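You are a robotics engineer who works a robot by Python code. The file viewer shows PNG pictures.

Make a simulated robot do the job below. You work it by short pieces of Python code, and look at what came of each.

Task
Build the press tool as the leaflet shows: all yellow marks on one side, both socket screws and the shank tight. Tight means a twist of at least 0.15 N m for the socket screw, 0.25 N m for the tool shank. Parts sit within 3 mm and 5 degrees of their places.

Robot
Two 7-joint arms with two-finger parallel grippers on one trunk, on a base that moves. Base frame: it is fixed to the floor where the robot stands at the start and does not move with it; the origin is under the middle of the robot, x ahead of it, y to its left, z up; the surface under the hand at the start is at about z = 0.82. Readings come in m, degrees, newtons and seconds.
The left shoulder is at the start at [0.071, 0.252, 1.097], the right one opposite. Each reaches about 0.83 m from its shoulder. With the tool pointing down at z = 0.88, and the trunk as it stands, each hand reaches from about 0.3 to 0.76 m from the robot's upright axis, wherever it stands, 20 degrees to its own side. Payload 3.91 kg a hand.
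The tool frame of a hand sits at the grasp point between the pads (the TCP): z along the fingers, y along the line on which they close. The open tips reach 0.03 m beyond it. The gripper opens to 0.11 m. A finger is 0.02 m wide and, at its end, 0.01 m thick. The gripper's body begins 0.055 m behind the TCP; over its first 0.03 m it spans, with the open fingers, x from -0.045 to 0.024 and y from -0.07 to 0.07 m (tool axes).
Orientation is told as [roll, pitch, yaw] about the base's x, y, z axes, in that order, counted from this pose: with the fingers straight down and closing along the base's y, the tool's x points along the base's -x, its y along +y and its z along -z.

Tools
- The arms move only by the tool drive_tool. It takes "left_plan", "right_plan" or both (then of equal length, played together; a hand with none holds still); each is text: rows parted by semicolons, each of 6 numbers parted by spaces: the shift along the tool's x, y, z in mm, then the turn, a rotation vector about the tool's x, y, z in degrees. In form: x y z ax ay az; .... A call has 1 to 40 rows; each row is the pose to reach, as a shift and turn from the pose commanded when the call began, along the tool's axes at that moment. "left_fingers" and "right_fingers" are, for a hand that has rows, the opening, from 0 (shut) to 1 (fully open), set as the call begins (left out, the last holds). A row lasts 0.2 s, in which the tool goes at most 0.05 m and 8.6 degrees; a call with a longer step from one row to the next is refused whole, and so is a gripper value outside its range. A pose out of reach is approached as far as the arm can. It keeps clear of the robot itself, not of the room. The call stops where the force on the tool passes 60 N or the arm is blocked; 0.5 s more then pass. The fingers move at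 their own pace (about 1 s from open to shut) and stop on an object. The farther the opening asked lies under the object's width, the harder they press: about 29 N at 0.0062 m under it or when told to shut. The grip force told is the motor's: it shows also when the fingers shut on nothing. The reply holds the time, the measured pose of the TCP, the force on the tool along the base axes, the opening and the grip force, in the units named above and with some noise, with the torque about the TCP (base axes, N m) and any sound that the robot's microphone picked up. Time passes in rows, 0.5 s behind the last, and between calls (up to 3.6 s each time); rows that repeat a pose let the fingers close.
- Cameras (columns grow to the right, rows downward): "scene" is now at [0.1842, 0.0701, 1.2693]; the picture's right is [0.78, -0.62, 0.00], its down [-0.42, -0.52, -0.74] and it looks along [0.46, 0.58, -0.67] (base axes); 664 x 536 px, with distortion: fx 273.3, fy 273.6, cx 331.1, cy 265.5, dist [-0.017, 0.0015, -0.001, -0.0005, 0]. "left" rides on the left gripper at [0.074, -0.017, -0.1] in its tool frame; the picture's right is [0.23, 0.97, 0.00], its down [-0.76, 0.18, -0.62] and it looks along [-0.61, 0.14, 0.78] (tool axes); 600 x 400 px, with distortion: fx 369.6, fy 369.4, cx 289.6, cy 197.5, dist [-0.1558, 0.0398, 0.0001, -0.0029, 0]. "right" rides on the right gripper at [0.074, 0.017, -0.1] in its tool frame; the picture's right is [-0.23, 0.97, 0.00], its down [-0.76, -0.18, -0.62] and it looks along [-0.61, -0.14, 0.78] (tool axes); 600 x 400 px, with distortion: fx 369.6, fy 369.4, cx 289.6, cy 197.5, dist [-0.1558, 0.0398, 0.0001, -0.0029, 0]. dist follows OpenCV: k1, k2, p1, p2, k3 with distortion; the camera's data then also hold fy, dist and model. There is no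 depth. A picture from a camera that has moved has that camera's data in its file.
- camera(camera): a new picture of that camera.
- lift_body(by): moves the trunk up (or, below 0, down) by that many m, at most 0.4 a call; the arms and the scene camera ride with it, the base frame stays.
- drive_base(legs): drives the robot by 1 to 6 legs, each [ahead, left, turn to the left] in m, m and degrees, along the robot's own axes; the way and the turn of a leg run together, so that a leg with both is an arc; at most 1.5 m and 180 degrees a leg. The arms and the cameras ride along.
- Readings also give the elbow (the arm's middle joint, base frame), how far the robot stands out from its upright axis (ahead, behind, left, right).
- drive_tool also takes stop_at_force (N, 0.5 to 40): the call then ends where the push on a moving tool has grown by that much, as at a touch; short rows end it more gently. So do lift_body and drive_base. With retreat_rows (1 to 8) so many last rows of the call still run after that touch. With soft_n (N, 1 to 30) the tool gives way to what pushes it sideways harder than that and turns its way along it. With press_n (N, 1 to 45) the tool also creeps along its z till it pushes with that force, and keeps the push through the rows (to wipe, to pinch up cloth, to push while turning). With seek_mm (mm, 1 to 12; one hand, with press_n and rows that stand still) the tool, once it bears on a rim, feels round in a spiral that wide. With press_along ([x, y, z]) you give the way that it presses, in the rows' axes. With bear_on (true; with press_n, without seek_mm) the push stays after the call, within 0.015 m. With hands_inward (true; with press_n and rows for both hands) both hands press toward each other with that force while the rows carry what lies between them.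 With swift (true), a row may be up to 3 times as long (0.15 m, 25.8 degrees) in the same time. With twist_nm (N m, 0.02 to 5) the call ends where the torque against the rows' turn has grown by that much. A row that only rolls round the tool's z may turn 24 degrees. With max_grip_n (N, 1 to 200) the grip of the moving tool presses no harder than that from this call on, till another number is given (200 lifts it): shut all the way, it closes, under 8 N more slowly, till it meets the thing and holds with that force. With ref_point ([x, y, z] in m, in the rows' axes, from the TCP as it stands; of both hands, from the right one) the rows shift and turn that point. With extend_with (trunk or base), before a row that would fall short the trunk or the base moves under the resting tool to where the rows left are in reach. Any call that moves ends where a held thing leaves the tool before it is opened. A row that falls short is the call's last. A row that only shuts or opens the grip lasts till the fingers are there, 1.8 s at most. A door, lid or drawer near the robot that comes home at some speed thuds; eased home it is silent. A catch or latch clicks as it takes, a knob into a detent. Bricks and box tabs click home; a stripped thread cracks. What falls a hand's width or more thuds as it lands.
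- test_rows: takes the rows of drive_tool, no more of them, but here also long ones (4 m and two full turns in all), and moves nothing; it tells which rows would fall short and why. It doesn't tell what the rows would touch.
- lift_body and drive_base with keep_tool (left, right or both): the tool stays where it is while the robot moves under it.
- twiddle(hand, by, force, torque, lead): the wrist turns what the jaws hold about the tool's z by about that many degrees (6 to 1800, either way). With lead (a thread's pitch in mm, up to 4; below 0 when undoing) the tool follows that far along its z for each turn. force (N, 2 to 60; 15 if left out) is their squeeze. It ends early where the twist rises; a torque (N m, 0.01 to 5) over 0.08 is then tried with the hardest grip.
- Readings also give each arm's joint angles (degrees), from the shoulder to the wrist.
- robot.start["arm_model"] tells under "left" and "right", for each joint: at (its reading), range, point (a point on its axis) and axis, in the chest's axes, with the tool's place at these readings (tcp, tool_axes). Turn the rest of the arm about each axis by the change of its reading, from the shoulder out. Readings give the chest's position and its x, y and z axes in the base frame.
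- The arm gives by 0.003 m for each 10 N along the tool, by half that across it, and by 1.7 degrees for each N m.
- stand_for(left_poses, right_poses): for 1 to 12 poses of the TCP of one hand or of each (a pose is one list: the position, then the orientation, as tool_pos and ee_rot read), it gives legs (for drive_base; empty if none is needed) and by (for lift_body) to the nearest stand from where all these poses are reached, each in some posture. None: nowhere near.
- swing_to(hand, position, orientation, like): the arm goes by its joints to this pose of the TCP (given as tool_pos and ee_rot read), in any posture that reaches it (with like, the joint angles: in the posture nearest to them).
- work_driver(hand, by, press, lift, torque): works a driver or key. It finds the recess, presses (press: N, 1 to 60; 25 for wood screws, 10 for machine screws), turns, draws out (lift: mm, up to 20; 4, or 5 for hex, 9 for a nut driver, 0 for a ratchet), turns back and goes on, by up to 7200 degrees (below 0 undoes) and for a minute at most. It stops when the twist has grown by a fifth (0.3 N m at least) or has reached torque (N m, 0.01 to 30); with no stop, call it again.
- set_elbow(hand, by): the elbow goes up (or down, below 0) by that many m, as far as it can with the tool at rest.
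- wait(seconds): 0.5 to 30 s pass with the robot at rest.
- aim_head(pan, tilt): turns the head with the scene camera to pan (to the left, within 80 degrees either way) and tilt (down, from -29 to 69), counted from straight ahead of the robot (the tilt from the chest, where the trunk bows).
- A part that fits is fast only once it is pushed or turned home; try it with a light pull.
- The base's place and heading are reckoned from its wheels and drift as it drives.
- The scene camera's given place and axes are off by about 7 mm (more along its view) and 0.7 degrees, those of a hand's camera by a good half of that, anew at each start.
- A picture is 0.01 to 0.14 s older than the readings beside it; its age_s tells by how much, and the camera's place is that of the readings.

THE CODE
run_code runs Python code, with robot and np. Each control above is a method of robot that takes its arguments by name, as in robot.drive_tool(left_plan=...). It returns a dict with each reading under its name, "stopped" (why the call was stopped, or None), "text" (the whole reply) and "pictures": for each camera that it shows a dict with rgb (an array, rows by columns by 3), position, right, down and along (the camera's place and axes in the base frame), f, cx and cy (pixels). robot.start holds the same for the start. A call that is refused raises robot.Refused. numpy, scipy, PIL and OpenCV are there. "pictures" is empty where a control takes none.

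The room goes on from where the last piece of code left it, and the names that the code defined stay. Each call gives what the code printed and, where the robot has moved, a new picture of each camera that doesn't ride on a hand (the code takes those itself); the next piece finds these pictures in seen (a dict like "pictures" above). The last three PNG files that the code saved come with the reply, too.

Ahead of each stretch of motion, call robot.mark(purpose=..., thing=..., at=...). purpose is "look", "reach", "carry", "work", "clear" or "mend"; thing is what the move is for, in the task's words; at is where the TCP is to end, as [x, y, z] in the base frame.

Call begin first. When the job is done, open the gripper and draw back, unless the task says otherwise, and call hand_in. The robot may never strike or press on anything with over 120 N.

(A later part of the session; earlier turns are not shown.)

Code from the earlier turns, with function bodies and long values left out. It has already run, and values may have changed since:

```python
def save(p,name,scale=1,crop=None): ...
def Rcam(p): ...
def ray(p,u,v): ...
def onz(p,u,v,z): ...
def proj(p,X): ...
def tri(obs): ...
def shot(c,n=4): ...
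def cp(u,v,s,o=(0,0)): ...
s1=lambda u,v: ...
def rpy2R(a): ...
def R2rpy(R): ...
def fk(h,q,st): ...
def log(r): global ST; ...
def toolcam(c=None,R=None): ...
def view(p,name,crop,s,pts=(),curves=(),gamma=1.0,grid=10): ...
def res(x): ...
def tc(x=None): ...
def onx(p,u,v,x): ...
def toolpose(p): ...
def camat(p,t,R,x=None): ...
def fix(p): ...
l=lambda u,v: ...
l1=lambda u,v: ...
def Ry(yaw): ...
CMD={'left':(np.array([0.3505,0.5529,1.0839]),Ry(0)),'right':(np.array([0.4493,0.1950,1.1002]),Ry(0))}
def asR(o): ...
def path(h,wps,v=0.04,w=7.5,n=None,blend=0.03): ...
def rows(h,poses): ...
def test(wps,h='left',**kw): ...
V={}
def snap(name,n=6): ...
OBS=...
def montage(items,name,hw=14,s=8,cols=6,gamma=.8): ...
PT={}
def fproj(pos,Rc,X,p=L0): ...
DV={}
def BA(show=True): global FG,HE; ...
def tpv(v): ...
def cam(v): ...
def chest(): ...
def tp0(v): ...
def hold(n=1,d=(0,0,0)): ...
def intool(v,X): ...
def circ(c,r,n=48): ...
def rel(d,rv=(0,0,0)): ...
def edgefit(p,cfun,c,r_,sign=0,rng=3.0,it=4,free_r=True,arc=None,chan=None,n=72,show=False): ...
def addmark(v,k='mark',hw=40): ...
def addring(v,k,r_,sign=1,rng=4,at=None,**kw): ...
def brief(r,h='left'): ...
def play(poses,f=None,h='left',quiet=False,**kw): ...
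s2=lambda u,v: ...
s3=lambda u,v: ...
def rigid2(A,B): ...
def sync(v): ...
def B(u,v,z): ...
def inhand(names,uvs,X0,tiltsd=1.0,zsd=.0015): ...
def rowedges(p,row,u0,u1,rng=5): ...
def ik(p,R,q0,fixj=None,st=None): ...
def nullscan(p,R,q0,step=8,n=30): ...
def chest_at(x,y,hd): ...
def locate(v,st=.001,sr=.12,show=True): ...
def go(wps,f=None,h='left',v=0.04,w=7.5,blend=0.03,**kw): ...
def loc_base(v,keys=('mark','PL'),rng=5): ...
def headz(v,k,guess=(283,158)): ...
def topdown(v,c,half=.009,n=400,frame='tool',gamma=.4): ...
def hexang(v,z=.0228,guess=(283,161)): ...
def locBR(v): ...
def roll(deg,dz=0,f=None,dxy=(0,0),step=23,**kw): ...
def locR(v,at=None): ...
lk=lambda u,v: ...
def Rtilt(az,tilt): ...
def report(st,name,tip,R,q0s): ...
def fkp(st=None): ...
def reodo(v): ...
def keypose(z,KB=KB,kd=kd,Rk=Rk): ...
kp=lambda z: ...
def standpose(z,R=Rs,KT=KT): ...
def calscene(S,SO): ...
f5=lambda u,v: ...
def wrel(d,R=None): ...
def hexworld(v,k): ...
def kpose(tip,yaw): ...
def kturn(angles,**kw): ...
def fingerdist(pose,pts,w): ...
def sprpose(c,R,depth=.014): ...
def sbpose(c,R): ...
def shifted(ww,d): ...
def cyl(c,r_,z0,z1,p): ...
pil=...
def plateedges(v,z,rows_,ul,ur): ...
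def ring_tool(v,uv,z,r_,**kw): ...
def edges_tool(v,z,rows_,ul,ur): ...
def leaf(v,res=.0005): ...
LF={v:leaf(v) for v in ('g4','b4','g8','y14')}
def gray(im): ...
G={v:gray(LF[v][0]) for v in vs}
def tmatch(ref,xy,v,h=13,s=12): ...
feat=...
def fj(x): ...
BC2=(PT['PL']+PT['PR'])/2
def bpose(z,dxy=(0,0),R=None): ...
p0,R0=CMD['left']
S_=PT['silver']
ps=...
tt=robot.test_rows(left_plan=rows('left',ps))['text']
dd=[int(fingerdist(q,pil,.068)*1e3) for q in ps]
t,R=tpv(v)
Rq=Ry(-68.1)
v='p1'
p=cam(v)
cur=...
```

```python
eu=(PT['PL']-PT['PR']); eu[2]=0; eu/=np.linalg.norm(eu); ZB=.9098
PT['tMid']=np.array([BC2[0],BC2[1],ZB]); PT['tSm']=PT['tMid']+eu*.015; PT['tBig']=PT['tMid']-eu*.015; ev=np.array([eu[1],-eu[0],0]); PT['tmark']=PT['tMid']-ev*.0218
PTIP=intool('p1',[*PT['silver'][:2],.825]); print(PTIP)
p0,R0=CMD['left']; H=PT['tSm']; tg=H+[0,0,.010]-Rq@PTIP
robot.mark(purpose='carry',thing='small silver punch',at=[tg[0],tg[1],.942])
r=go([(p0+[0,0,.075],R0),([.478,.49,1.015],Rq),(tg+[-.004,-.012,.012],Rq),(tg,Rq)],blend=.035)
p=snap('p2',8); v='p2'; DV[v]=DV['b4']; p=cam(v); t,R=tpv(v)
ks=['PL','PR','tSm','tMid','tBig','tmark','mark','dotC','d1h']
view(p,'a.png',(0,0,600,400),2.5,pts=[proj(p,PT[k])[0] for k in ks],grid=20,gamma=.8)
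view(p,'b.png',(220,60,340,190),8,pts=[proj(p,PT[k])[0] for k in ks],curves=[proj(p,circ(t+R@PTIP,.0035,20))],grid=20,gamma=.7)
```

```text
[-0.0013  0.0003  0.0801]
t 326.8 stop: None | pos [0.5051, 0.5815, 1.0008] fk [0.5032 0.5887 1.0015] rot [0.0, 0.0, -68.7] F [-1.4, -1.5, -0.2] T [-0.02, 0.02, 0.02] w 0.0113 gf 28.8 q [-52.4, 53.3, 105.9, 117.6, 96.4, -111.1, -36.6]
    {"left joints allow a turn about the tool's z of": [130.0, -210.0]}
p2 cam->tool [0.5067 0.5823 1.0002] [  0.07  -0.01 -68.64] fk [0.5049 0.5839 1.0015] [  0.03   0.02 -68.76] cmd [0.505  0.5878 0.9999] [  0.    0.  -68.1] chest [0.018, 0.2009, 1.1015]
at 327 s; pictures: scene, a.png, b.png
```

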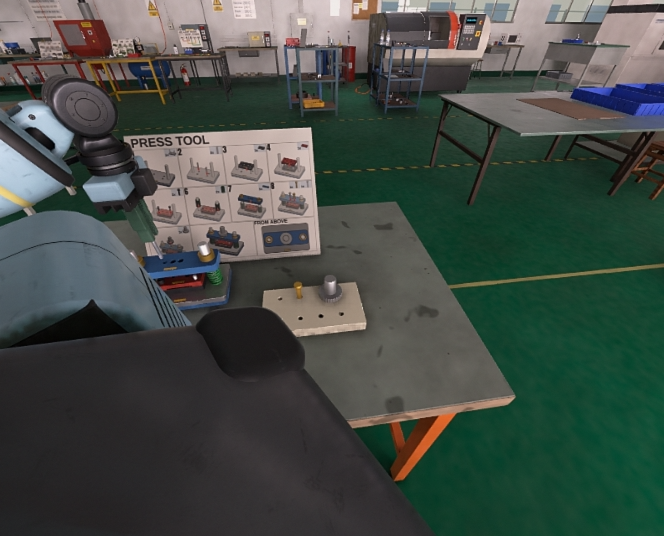

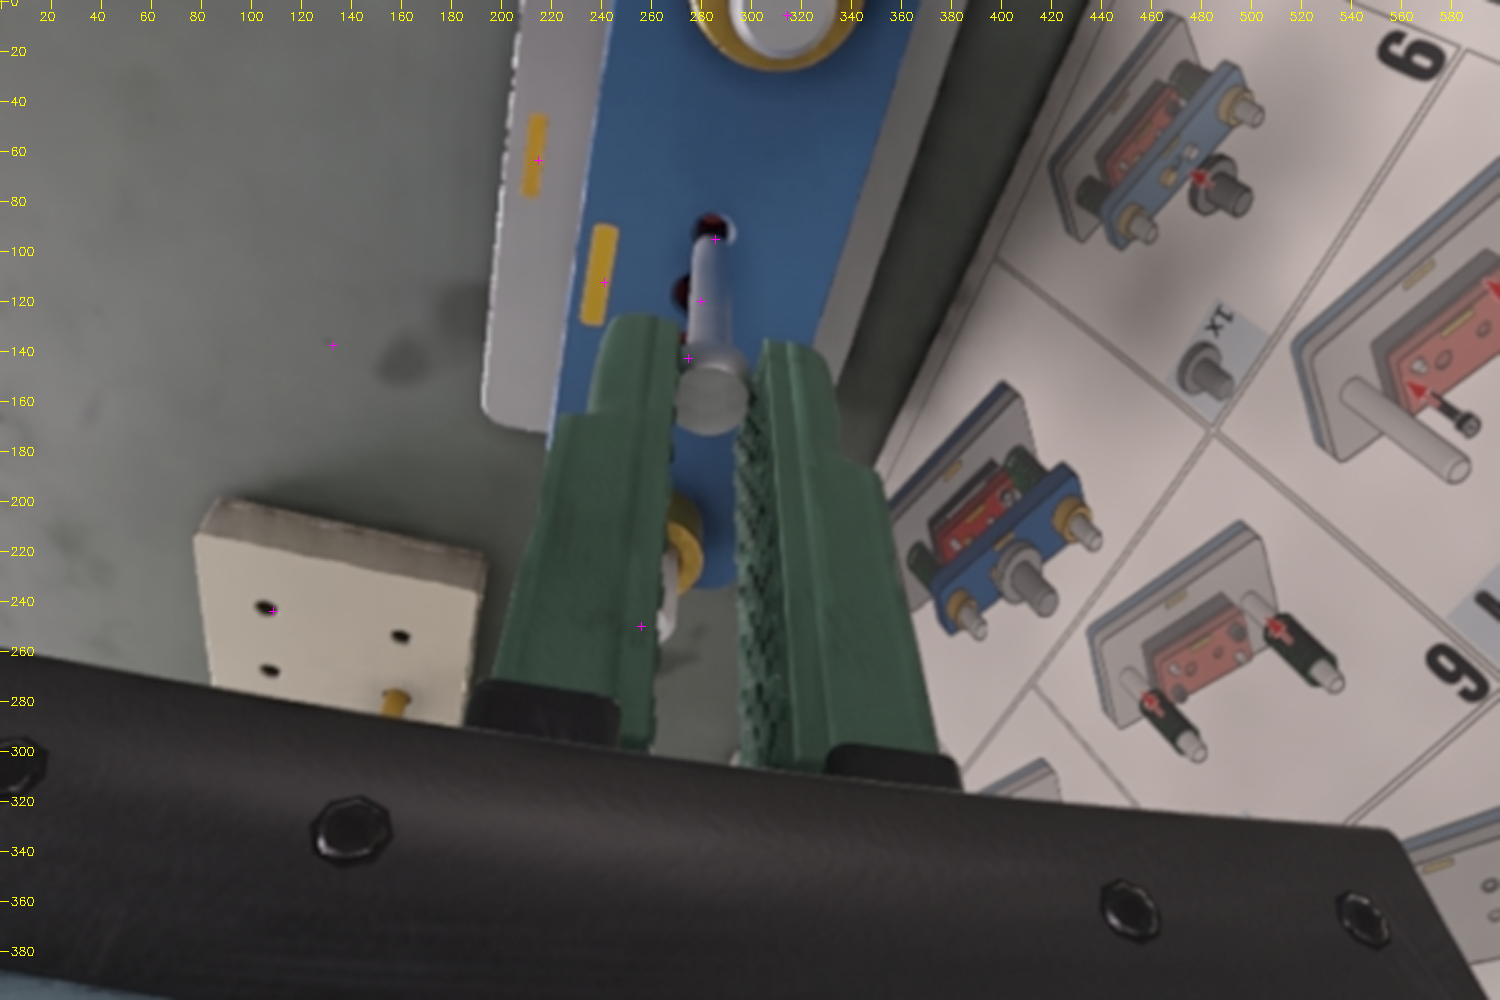

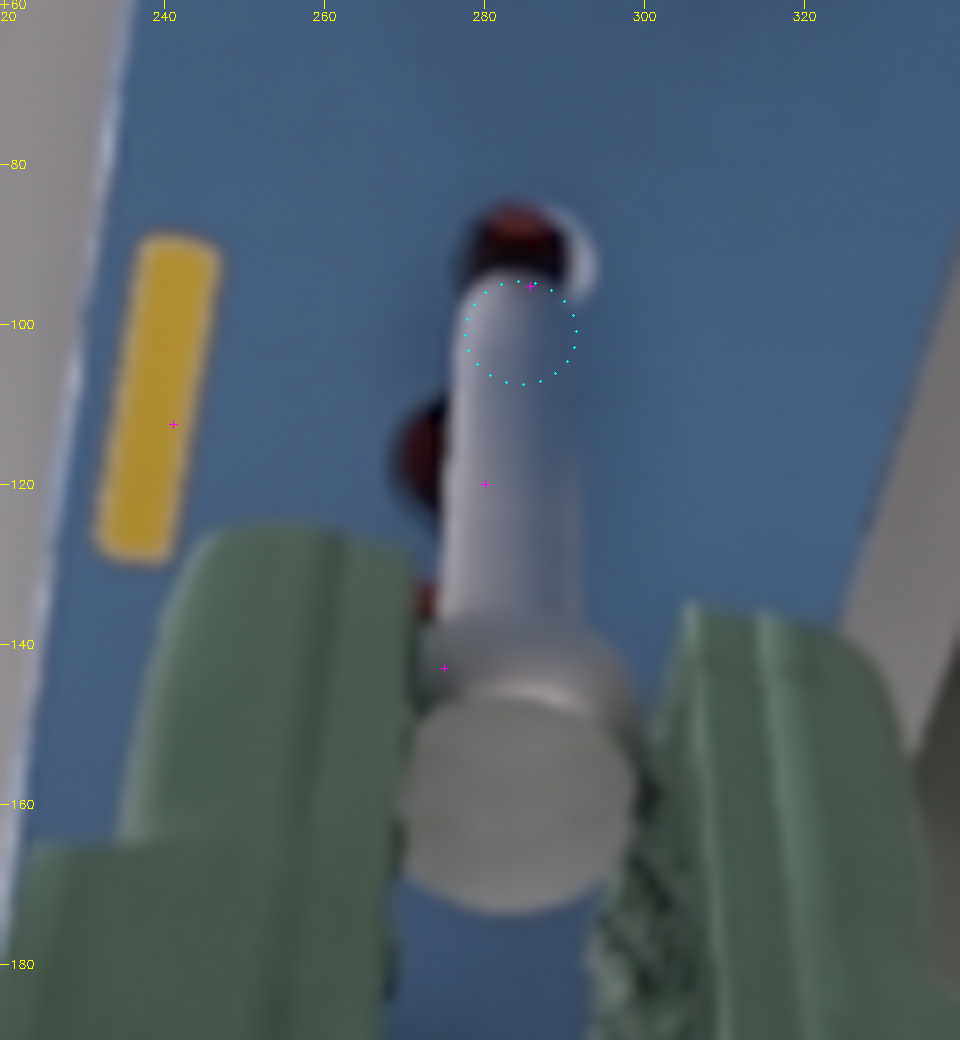

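```python
v='p2'; DV.pop(v)
addring(v,'d1h',.0042,sign=0,at=cp(265,607,2.5),rng=2); addring(v,'d2h',.0042,sign=0,at=cp(270,671,2.5),rng=2); addmark(v,'mark',20); OBS[v]['dotC']=cp(323,338,2.5)
LF[v]=leaf(v); G[v]=gray(LF[v][0])
for i,xy in enumerate(feat):
    if 'lf%d'%i in PT and i%2==0:
        q=tmatch('b4',xy,v)
        if q: OBS[v]['lf%d'%i]=q
locate(v,.002,.25); p=cam(v); t,R=tpv(v); print(t,R2rpy(R))
print('PL',edgefit(V[v],p,PT['PL'],.0065,rng=2,arc=(0,180)),PT['PL'])
print('bushL',edgefit(V[v],p,[*PT['PL'][:2],ZB+.012],.0155,rng=3,arc=(20,160)))
im=p['rgb'].astype(float); y=(im[...,0]+im[...,1])/2-im[...,2]; mk=np.zeros(y.shape,bool); mk[84:135,226:252]=True; ys,xs=np.nonzero(mk&(y>(y[mk].max()+np.median(y[mk]))/2)); Xm=np.array([onz(p,a,b,ZB) for a,b in zip(xs,ys)]).mean(0); print('tmark',Xm,PT['tmark'],(Xm-PT['tMid'])@eu,(Xm-PT['tMid'])@ev)
h=edgefit(V[v],p,onz(p,284,90.5,ZB-.001),.0036,rng=1.5,sign=1,arc=(170,370),free_r=False); print('hole',h,PT['tSm'])
print('tip',t+R@PTIP)
view(p,'b.png',(265,70,305,120),18,curves=[proj(p,circ(t+R@PTIP,.0035,20)),proj(p,circ(PT['tSm'],.005,30)),proj(p,circ(PT['tSm']-[0,0,.0015],.0036,30)),proj(p,circ(PT['tSm']-[0,0,.015],.0036,30))],grid=20,gamma=.7)
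```

```text
p2 d1h [105.97 242.83] r 4.15 e 0.1
p2 d2h [107.54 267.81] r 3.96 e 0.09
p2 mark [213.17  61.71]
locate p2 [ 2.07 -0.57 -1.83] [-0.06  0.1  -0.14] {'d1h': [-0.5, -0.2], 'd2h': [-0.4, -0.1], 'mark': [-0.1, -0.2], 'dotC': [1.2, 0.8], 'lf0': [-0.0, -0.1], 'lf2': [-0.1, 0.0], 'lf4': [-0.1, -0.0], 'lf6': [0.0, 0.0], 'lf8': [0.1, 0.1], 'lf10': [-0.0, -0.0], 'lf12': [-0.2, -0.5], 'lf14': [-0.0, 0.1], 'lf16': [0.0, -0.0]}
[0.5053 0.5882 0.9997] [ -0.0821  -0.0009 -68.2766]
PL (array([0.4862, 0.636 , 0.9452]), np.float64(0.006276518306898551), 0.08647613332937892) [0.4861 0.6361 0.9452]
bushL (array([0.4861, 0.6364, 0.9218]), np.float64(0.015373610279101703), 0.010369824833438512)
tmark [0.4906 0.5657 0.9098] [0.491  0.5648 0.9098] 0.0009830497604777374 -0.021812535115257402
hole (array([0.5054, 0.5872, 0.9088]), 0.0036, 0.2139408677271259) [0.5057 0.5867 0.9098]
tip [0.5059 0.587  0.9196]
at 327 s; pictures: b.png
```

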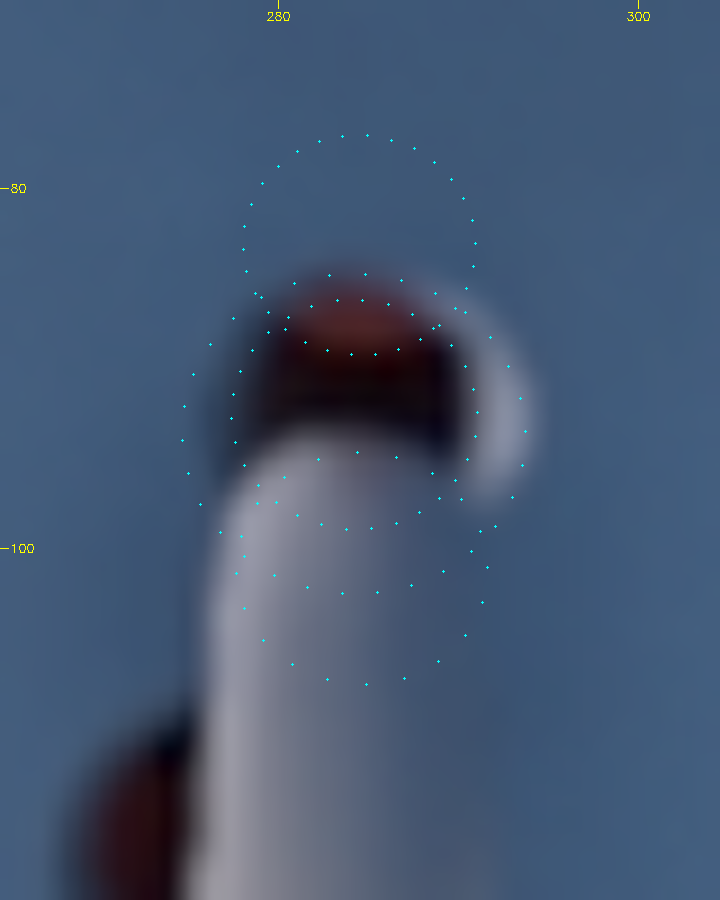

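```python
ZB=.9082
for k in ('tMid','tSm','tBig','tmark'): PT[k][2]=ZB
PT['tmark']=np.array([onz(p,a,b,ZB) for a,b in zip(xs,ys)]).mean(0)
PTIP=PTIP+[.0004,-.0003,.001]; CMD['left']=tpv('p2'); Rq=CMD['left'][1]; H=PT['tSm']
def ppose(z,dxy=(0,0)): return (np.array([H[0]+dxy[0]/1e3,H[1]+dxy[1]/1e3,z])-Rq@PTIP,Rq)
r=play([ppose(z) for z in [.915,.9115,.909,.907,.905,.902]+list(np.arange(.898,.866,-.0048))+[.865,.862,.860,.8585,.857,.8555]],stop_at_force=6)
p=snap('p3',6); v='p3'; DV[v]=DV['p2']; p=cam(v); t,R=tpv(v); print(t,t+R@PTIP)
view(p,'a.png',(0,0,600,400),2.5,pts=[proj(p,PT[k])[0] for k in ks],grid=20,gamma=.8)
sc=shot('scene',6); view(sc,'b.png',(110,200,250,320),8,grid=20,gamma=.8)
```

```text
t 331.2 stop: stopped in row 19 (left hand): the force on the tool changed by as much as was asked; the commanded pose now lies on the row's line, as far along as the tool got | pos [0.5055, 0.582, 0.9409] fk [0.5038 0.5884 0.9421] rot [0.0, 0.1, -68.7] F [0.4, 0.3, 1.0] T [0.01, -0.02, -0.02] w 0.0116 gf 29.0 q [-51.0, 50.4, 94.6, 120.0, 90.8, -102.4, -37.7]
    {"left joints allow a turn about the tool's z of": [130.0, -210.0]}
p3 cam->tool [0.5063 0.5816 0.94  ] [ -0.     0.17 -68.7 ] fk [0.5056 0.5836 0.9421] [  0.05   0.05 -68.64] cmd [0.5038 0.5884 0.9421] [ -0.08  -0.   -68.28] chest [0.018, 0.201, 1.1015]
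[0.5059 0.5878 0.9403] [0.5061 0.587  0.8592]
at 331 s; pictures: scene, a.png, b.png
```

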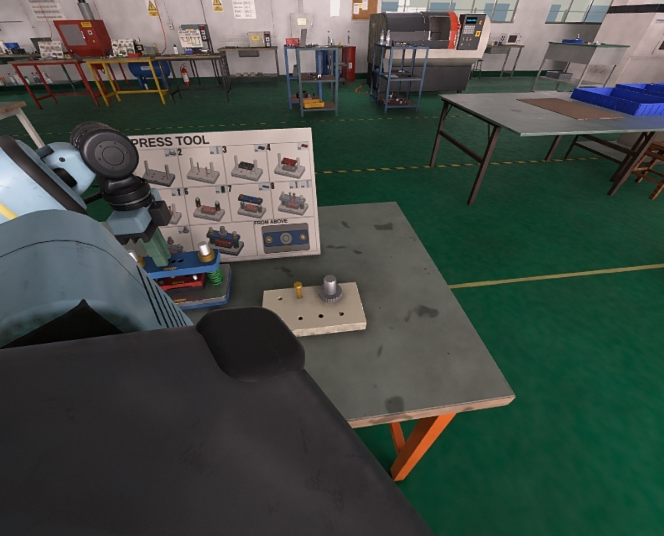

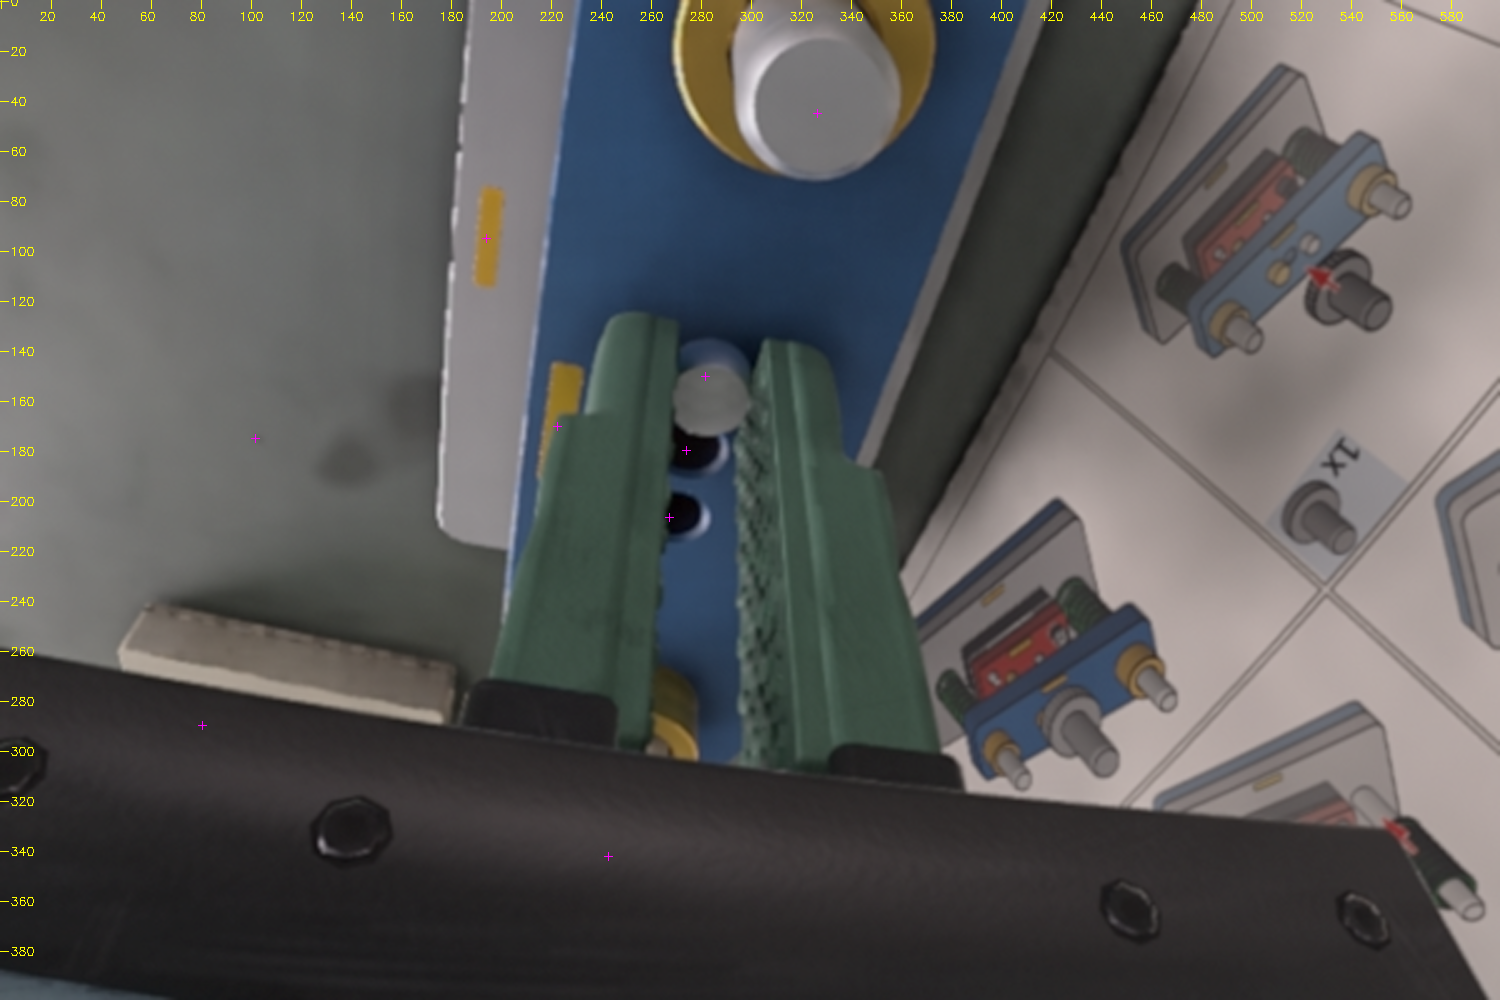

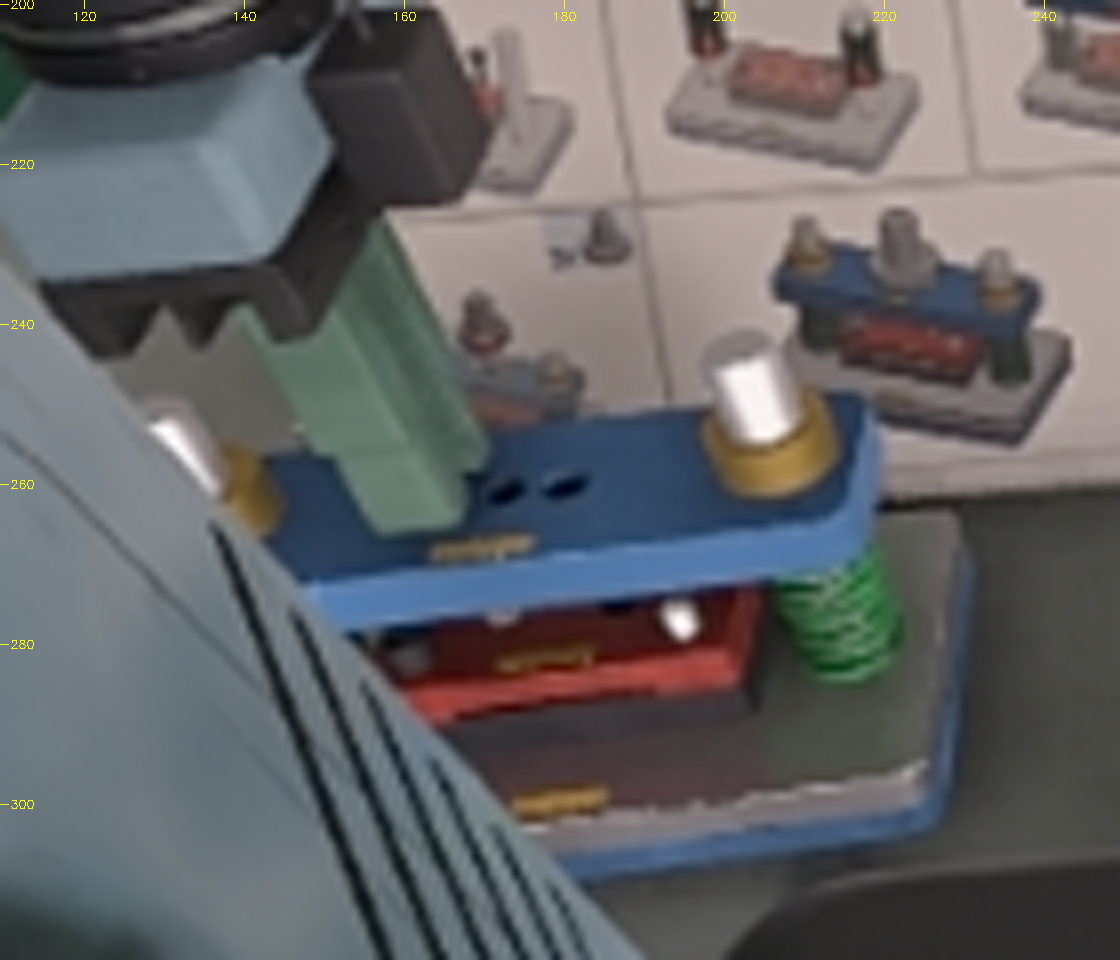

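```python
CMD['left']=tpv('p3'); p0,R0=CMD['left']; S_=PT['gold']; Rq=Ry(-68.2)
robot.mark(purpose='reach',thing='large gold punch',at=[S_[0],S_[1],.9035])
ps=hold(1)+path('left',[([p0[0],p0[1],1.0],Rq),([.505,.45,1.0],Rq),([S_[0],S_[1],.95],Rq),([S_[0],S_[1],.919],Rq)],blend=.03)
tt=robot.test_rows(left_plan=rows('left',ps))['text']; print(len(ps),tt)
dd=[int(fingerdist(q,pil,.03)*1e3) for q in ps]; print(dd)
if 'every' in tt and min(dd)>12:
    r=play(ps,f=.26)
    p=snap('p4',6); v='p4'; DV[v]=DV['p0']; p=cam(v)
    ks=['silver','gold','shank','d1h','d2h']
    view(p,'a.png',(0,0,600,400),2.5,pts=[proj(p,PT[k])[0] for k in ks],grid=20,gamma=.9)
    sc=shot('scene',6); view(sc,'b.png',(110,200,250,320),8,grid=20,gamma=.8)
```

```text
12 every row is in reach
[33, 33, 36, 44, 25, 26, 48, 81, 112, 112, 102, 96]
t 334.2 stop: None | pos [0.5238, 0.3086, 0.9193] fk [0.5236 0.3156 0.9204] rot [0.0, 0.1, -68.7] F [0.3, 0.4, 0.7] T [0.0, 0.01, 0.02] w 0.0287 gf 0.0 q [-54.1, 91.5, 88.4, 128.0, 92.5, -93.0, 11.6]
    {"left joints allow a turn about the tool's z of": [180.0, -160.0]}
p4 cam->tool [0.5241 0.3098 0.9183] [  0.01   0.18 -68.64] fk [0.5223 0.3106 0.9204] [ -0.03   0.11 -68.63] cmd [0.5241 0.314  0.919 ] [  0.    0.  -68.2] chest [0.0181, 0.201, 1.101]
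at 334 s; pictures: scene, a.png, b.png
```

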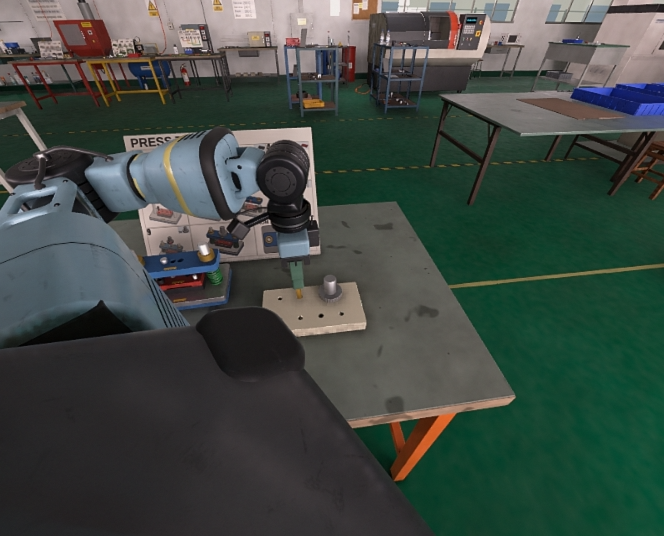

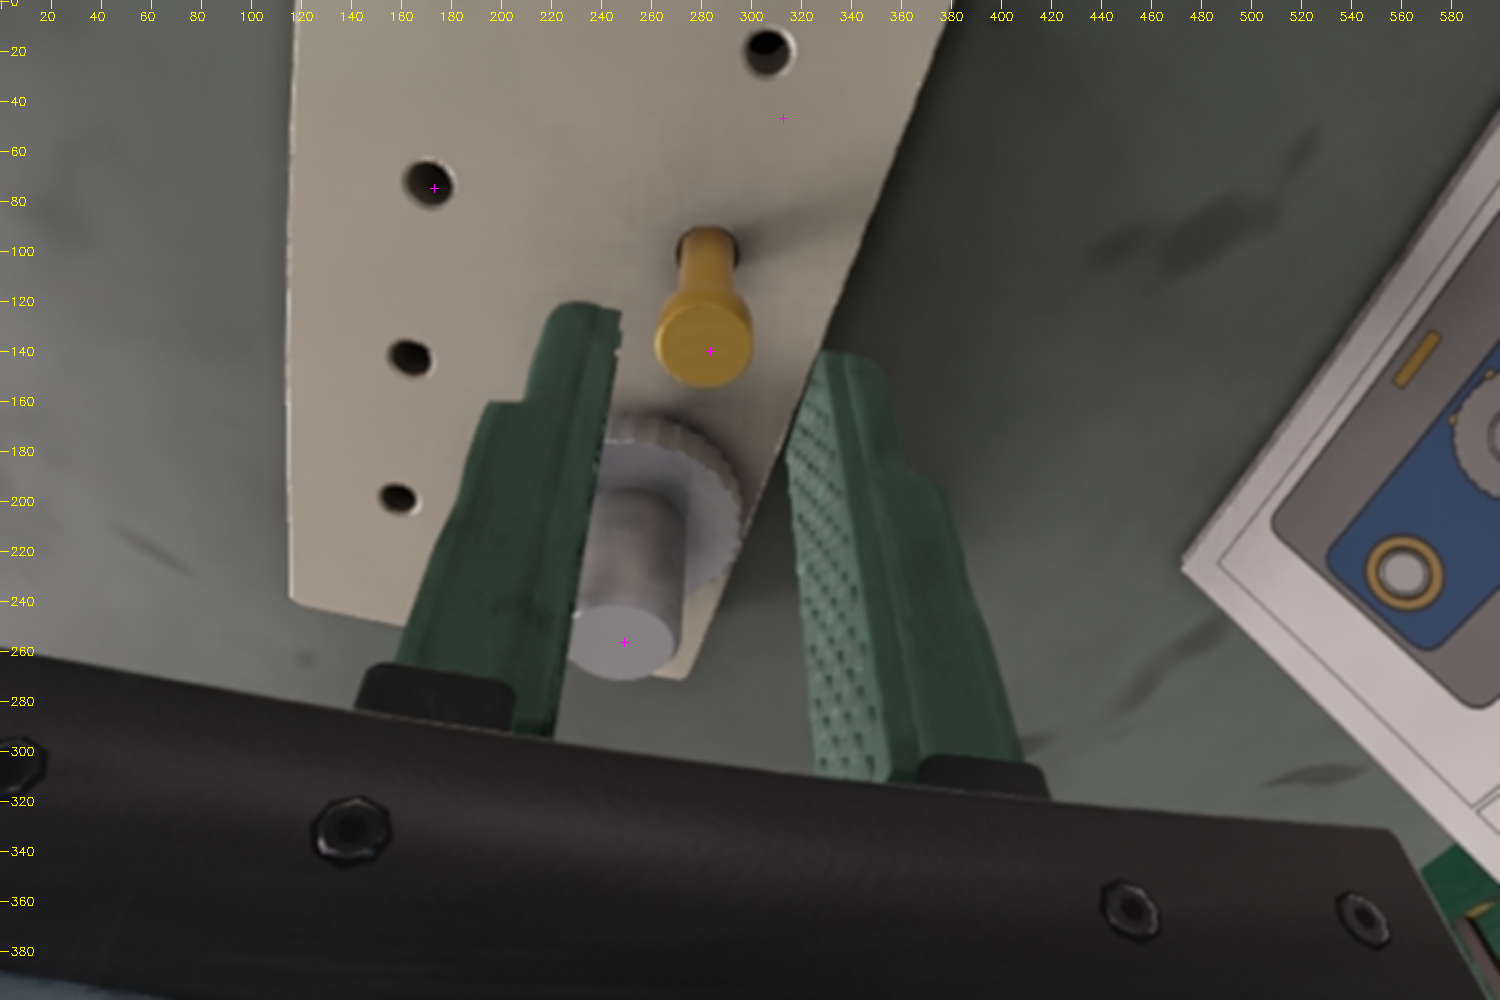

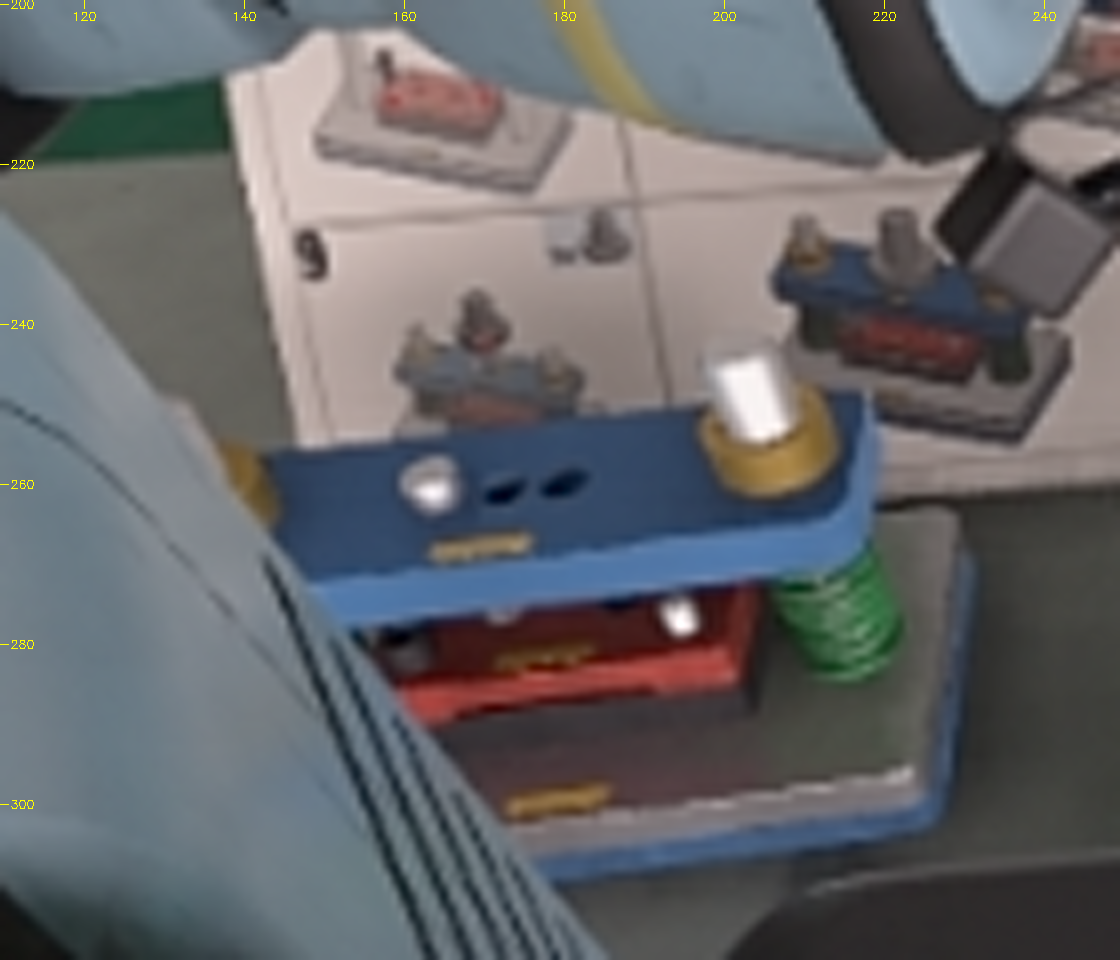

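```python
v='p4'; DV.pop(v); PT['svh']=np.array([.5108,.3521,.8432]); PT['gold']=np.array([.5239,.3142,.880])
addring(v,'d2h',.0042,sign=0,at=cp(429,183,2.5),rng=2); addring(v,'svh',.0042,sign=0,at=cp(767,53,2.5),rng=2); addring(v,'gold',.0077,sign=0,at=cp(704,344,2.5),rng=2,arc=(-15,195)); addring(v,'shank',.0104,sign=0,at=cp(619,642,2.5),rng=2,arc=(-90,150))
locate(v,.0015,.2); p=cam(v); t,R=tpv(v); print(t,R2rpy(R))
c,rr,e=edgefit(V[v],p,onz(p,*cp(708,256,2.5),.8432),.0063,rng=2,sign=1,arc=(160,380)); hd_=onz(p,*OBS[v]['gold'],.88); print('hole',c,rr,e,'head',hd_)
if np.linalg.norm(hd_-PT['gold'])<.001:
    CMD['left']=(t,R)
    r=go([([hd_[0],hd_[1],.9035],Rq)],v=.008)
    r=play(hold(1),f=0)
    p=snap('p5',6); v='p5'; DV[v]=DV['p4']; p=cam(v); print(tpv(v)[0],intool(v,PT['gold']))
    cur=[proj(p,circ([*PT[k][:2],z],r_,30)) for k,z,r_ in (('gold',.88,.0077),('gold',.873,.008),('gold',.8432,.0063),('d2h',.8432,.0042))]+cyl(PT['gold'],.005,.843,.87,p)
    view(p,'a.png',(140,60,360,240),6,curves=cur,grid=20)
```

```text
p4 d2h [171.38  72.96] r 4.37 e 0.09
p4 svh [306.72  20.61] r 3.89 e 0.1
p4 gold [282.38 138.41] r 7.74 e 0.1
p4 shank [246.89 257.04] r 11.32 e 0.1
locate p4 [ 1.21 -1.44 -1.14] [0.12 0.2  0.06] {'d2h': [-0.7, 0.1], 'svh': [0.5, 0.4], 'gold': [-0.3, 0.1], 'shank': [0.5, -0.8]}
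[0.5248 0.3142 0.9193] [ -0.1711   0.2944 -67.9455]
hole [0.5235 0.3141 0.8432] 0.006345731977952725 0.10369441126434126 head [0.524  0.3143 0.88  ]
t 335.4 stop: None | pos [0.5224, 0.3083, 0.9036] fk [0.5229 0.3145 0.9045] rot [0.4, -0.5, -68.8] F [-0.6, -0.1, -0.1] T [0.02, 0.0, -0.01] w 0.0287 gf 0.2 q [-55.2, 91.2, 86.4, 128.7, 90.0, -90.1, 11.9]
    {"left joints allow a turn about the tool's z of": [180.0, -160.0]}
t 336.2 stop: None | pos [0.5225, 0.3083, 0.9037] fk [0.5229 0.3145 0.9046] rot [0.4, -0.5, -68.8] F [0.2, 0.1, 0.5] T [0.03, 0.0, -0.02] w 0.0142 gf 28.8 q [-55.2, 91.2, 86.4, 128.7, 90.0, -90.1, 11.9]
    {'left_mean force': [0.04, 0.09, 0.01], 'right_mean force': [0.06, -0.14, 0.39], "left joints allow a turn about the tool's z of": [180.0, -160.0]}
p5 cam->tool [0.5227 0.307  0.903 ] [  0.38  -0.47 -68.75] fk [0.5217 0.3095 0.9046] [  0.41  -0.48 -68.67] cmd [0.524  0.3143 0.9035] [  0.    0.  -68.2] chest [0.0181, 0.2009, 1.101]
[0.5241 0.3131 0.9034] [0.0012 0.0001 0.0234]
at 336 s; pictures: scene, a.png
```

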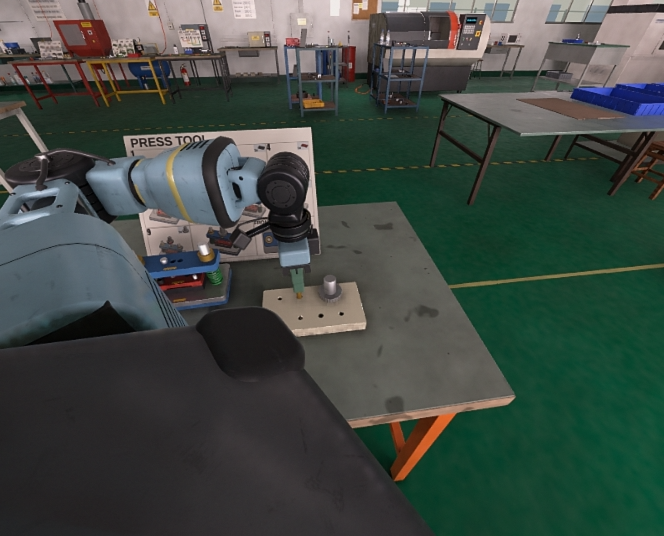

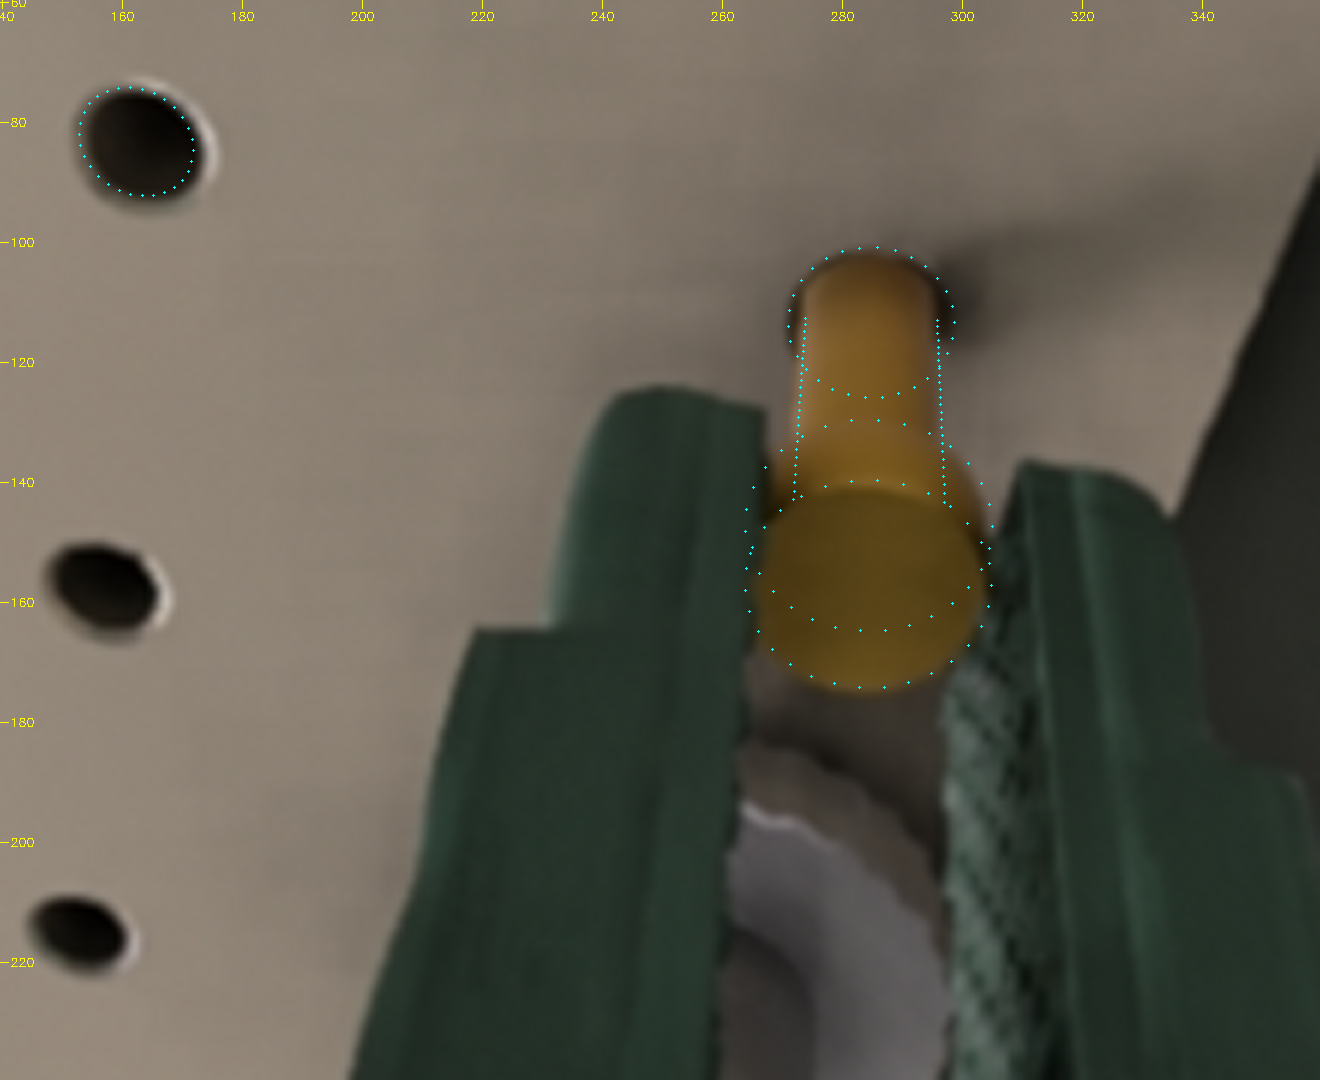

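```python
PTIP=intool('p5',[*PT['gold'][:2],.824])+[-.0004,0,0]; PTIP[1]=0; print(PTIP)
CMD['left']=tpv('p5'); p0,R0=CMD['left']; H=PT['tBig']; Rq=rpy2R([0,-.35,-68.2]); tg=H+[0,0,.010]-Rq@PTIP
robot.mark(purpose='carry',thing='large gold punch',at=[tg[0],tg[1],.939])
r=go([(p0+[0,0,.075],R0),([.478,.485,1.017],Rq),(tg+[-.008,-.008,.013],Rq),(tg,Rq)],blend=.035)
p=snap('p6',8); v='p6'; DV[v]=DV['p2']; p=cam(v); t,R=tpv(v)
ks=['PL','PR','tSm','tMid','tBig','tmark','mark','dotC','d1h','d2h','svh']
view(p,'a.png',(0,0,600,400),2.5,pts=[proj(p,PT[k])[0] for k in ks],grid=20,gamma=.8)
view(p,'b.png',(220,20,340,150),8,pts=[proj(p,PT[k])[0] for k in ks],curves=[proj(p,circ(t+R@PTIP,.005,20))],grid=20,gamma=.7)
```

```text
[0.0011 0.     0.0794]
t 338.9 stop: None | pos [0.5173, 0.5544, 0.999] fk [0.5158 0.5603 0.9977] rot [0.2, -0.2, -69.2] F [0.2, -0.7, -1.3] T [-0.02, 0.01, 0.01] w 0.0142 gf 29.0 q [-49.7, 57.7, 104.0, 118.5, 96.3, -111.8, -31.7]
    {"left joints allow a turn about the tool's z of": [140.0, -200.0]}
p6 cam->tool [0.5185 0.5545 0.9982] [  0.11  -0.12 -69.19] fk [0.5172 0.5553 0.9977] [  0.04  -0.2  -69.16] cmd [0.517  0.5583 0.9976] [  0.    -0.35 -68.2 ] chest [0.0182, 0.2004, 1.0986]
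at 339 s; pictures: scene, a.png, b.png
```

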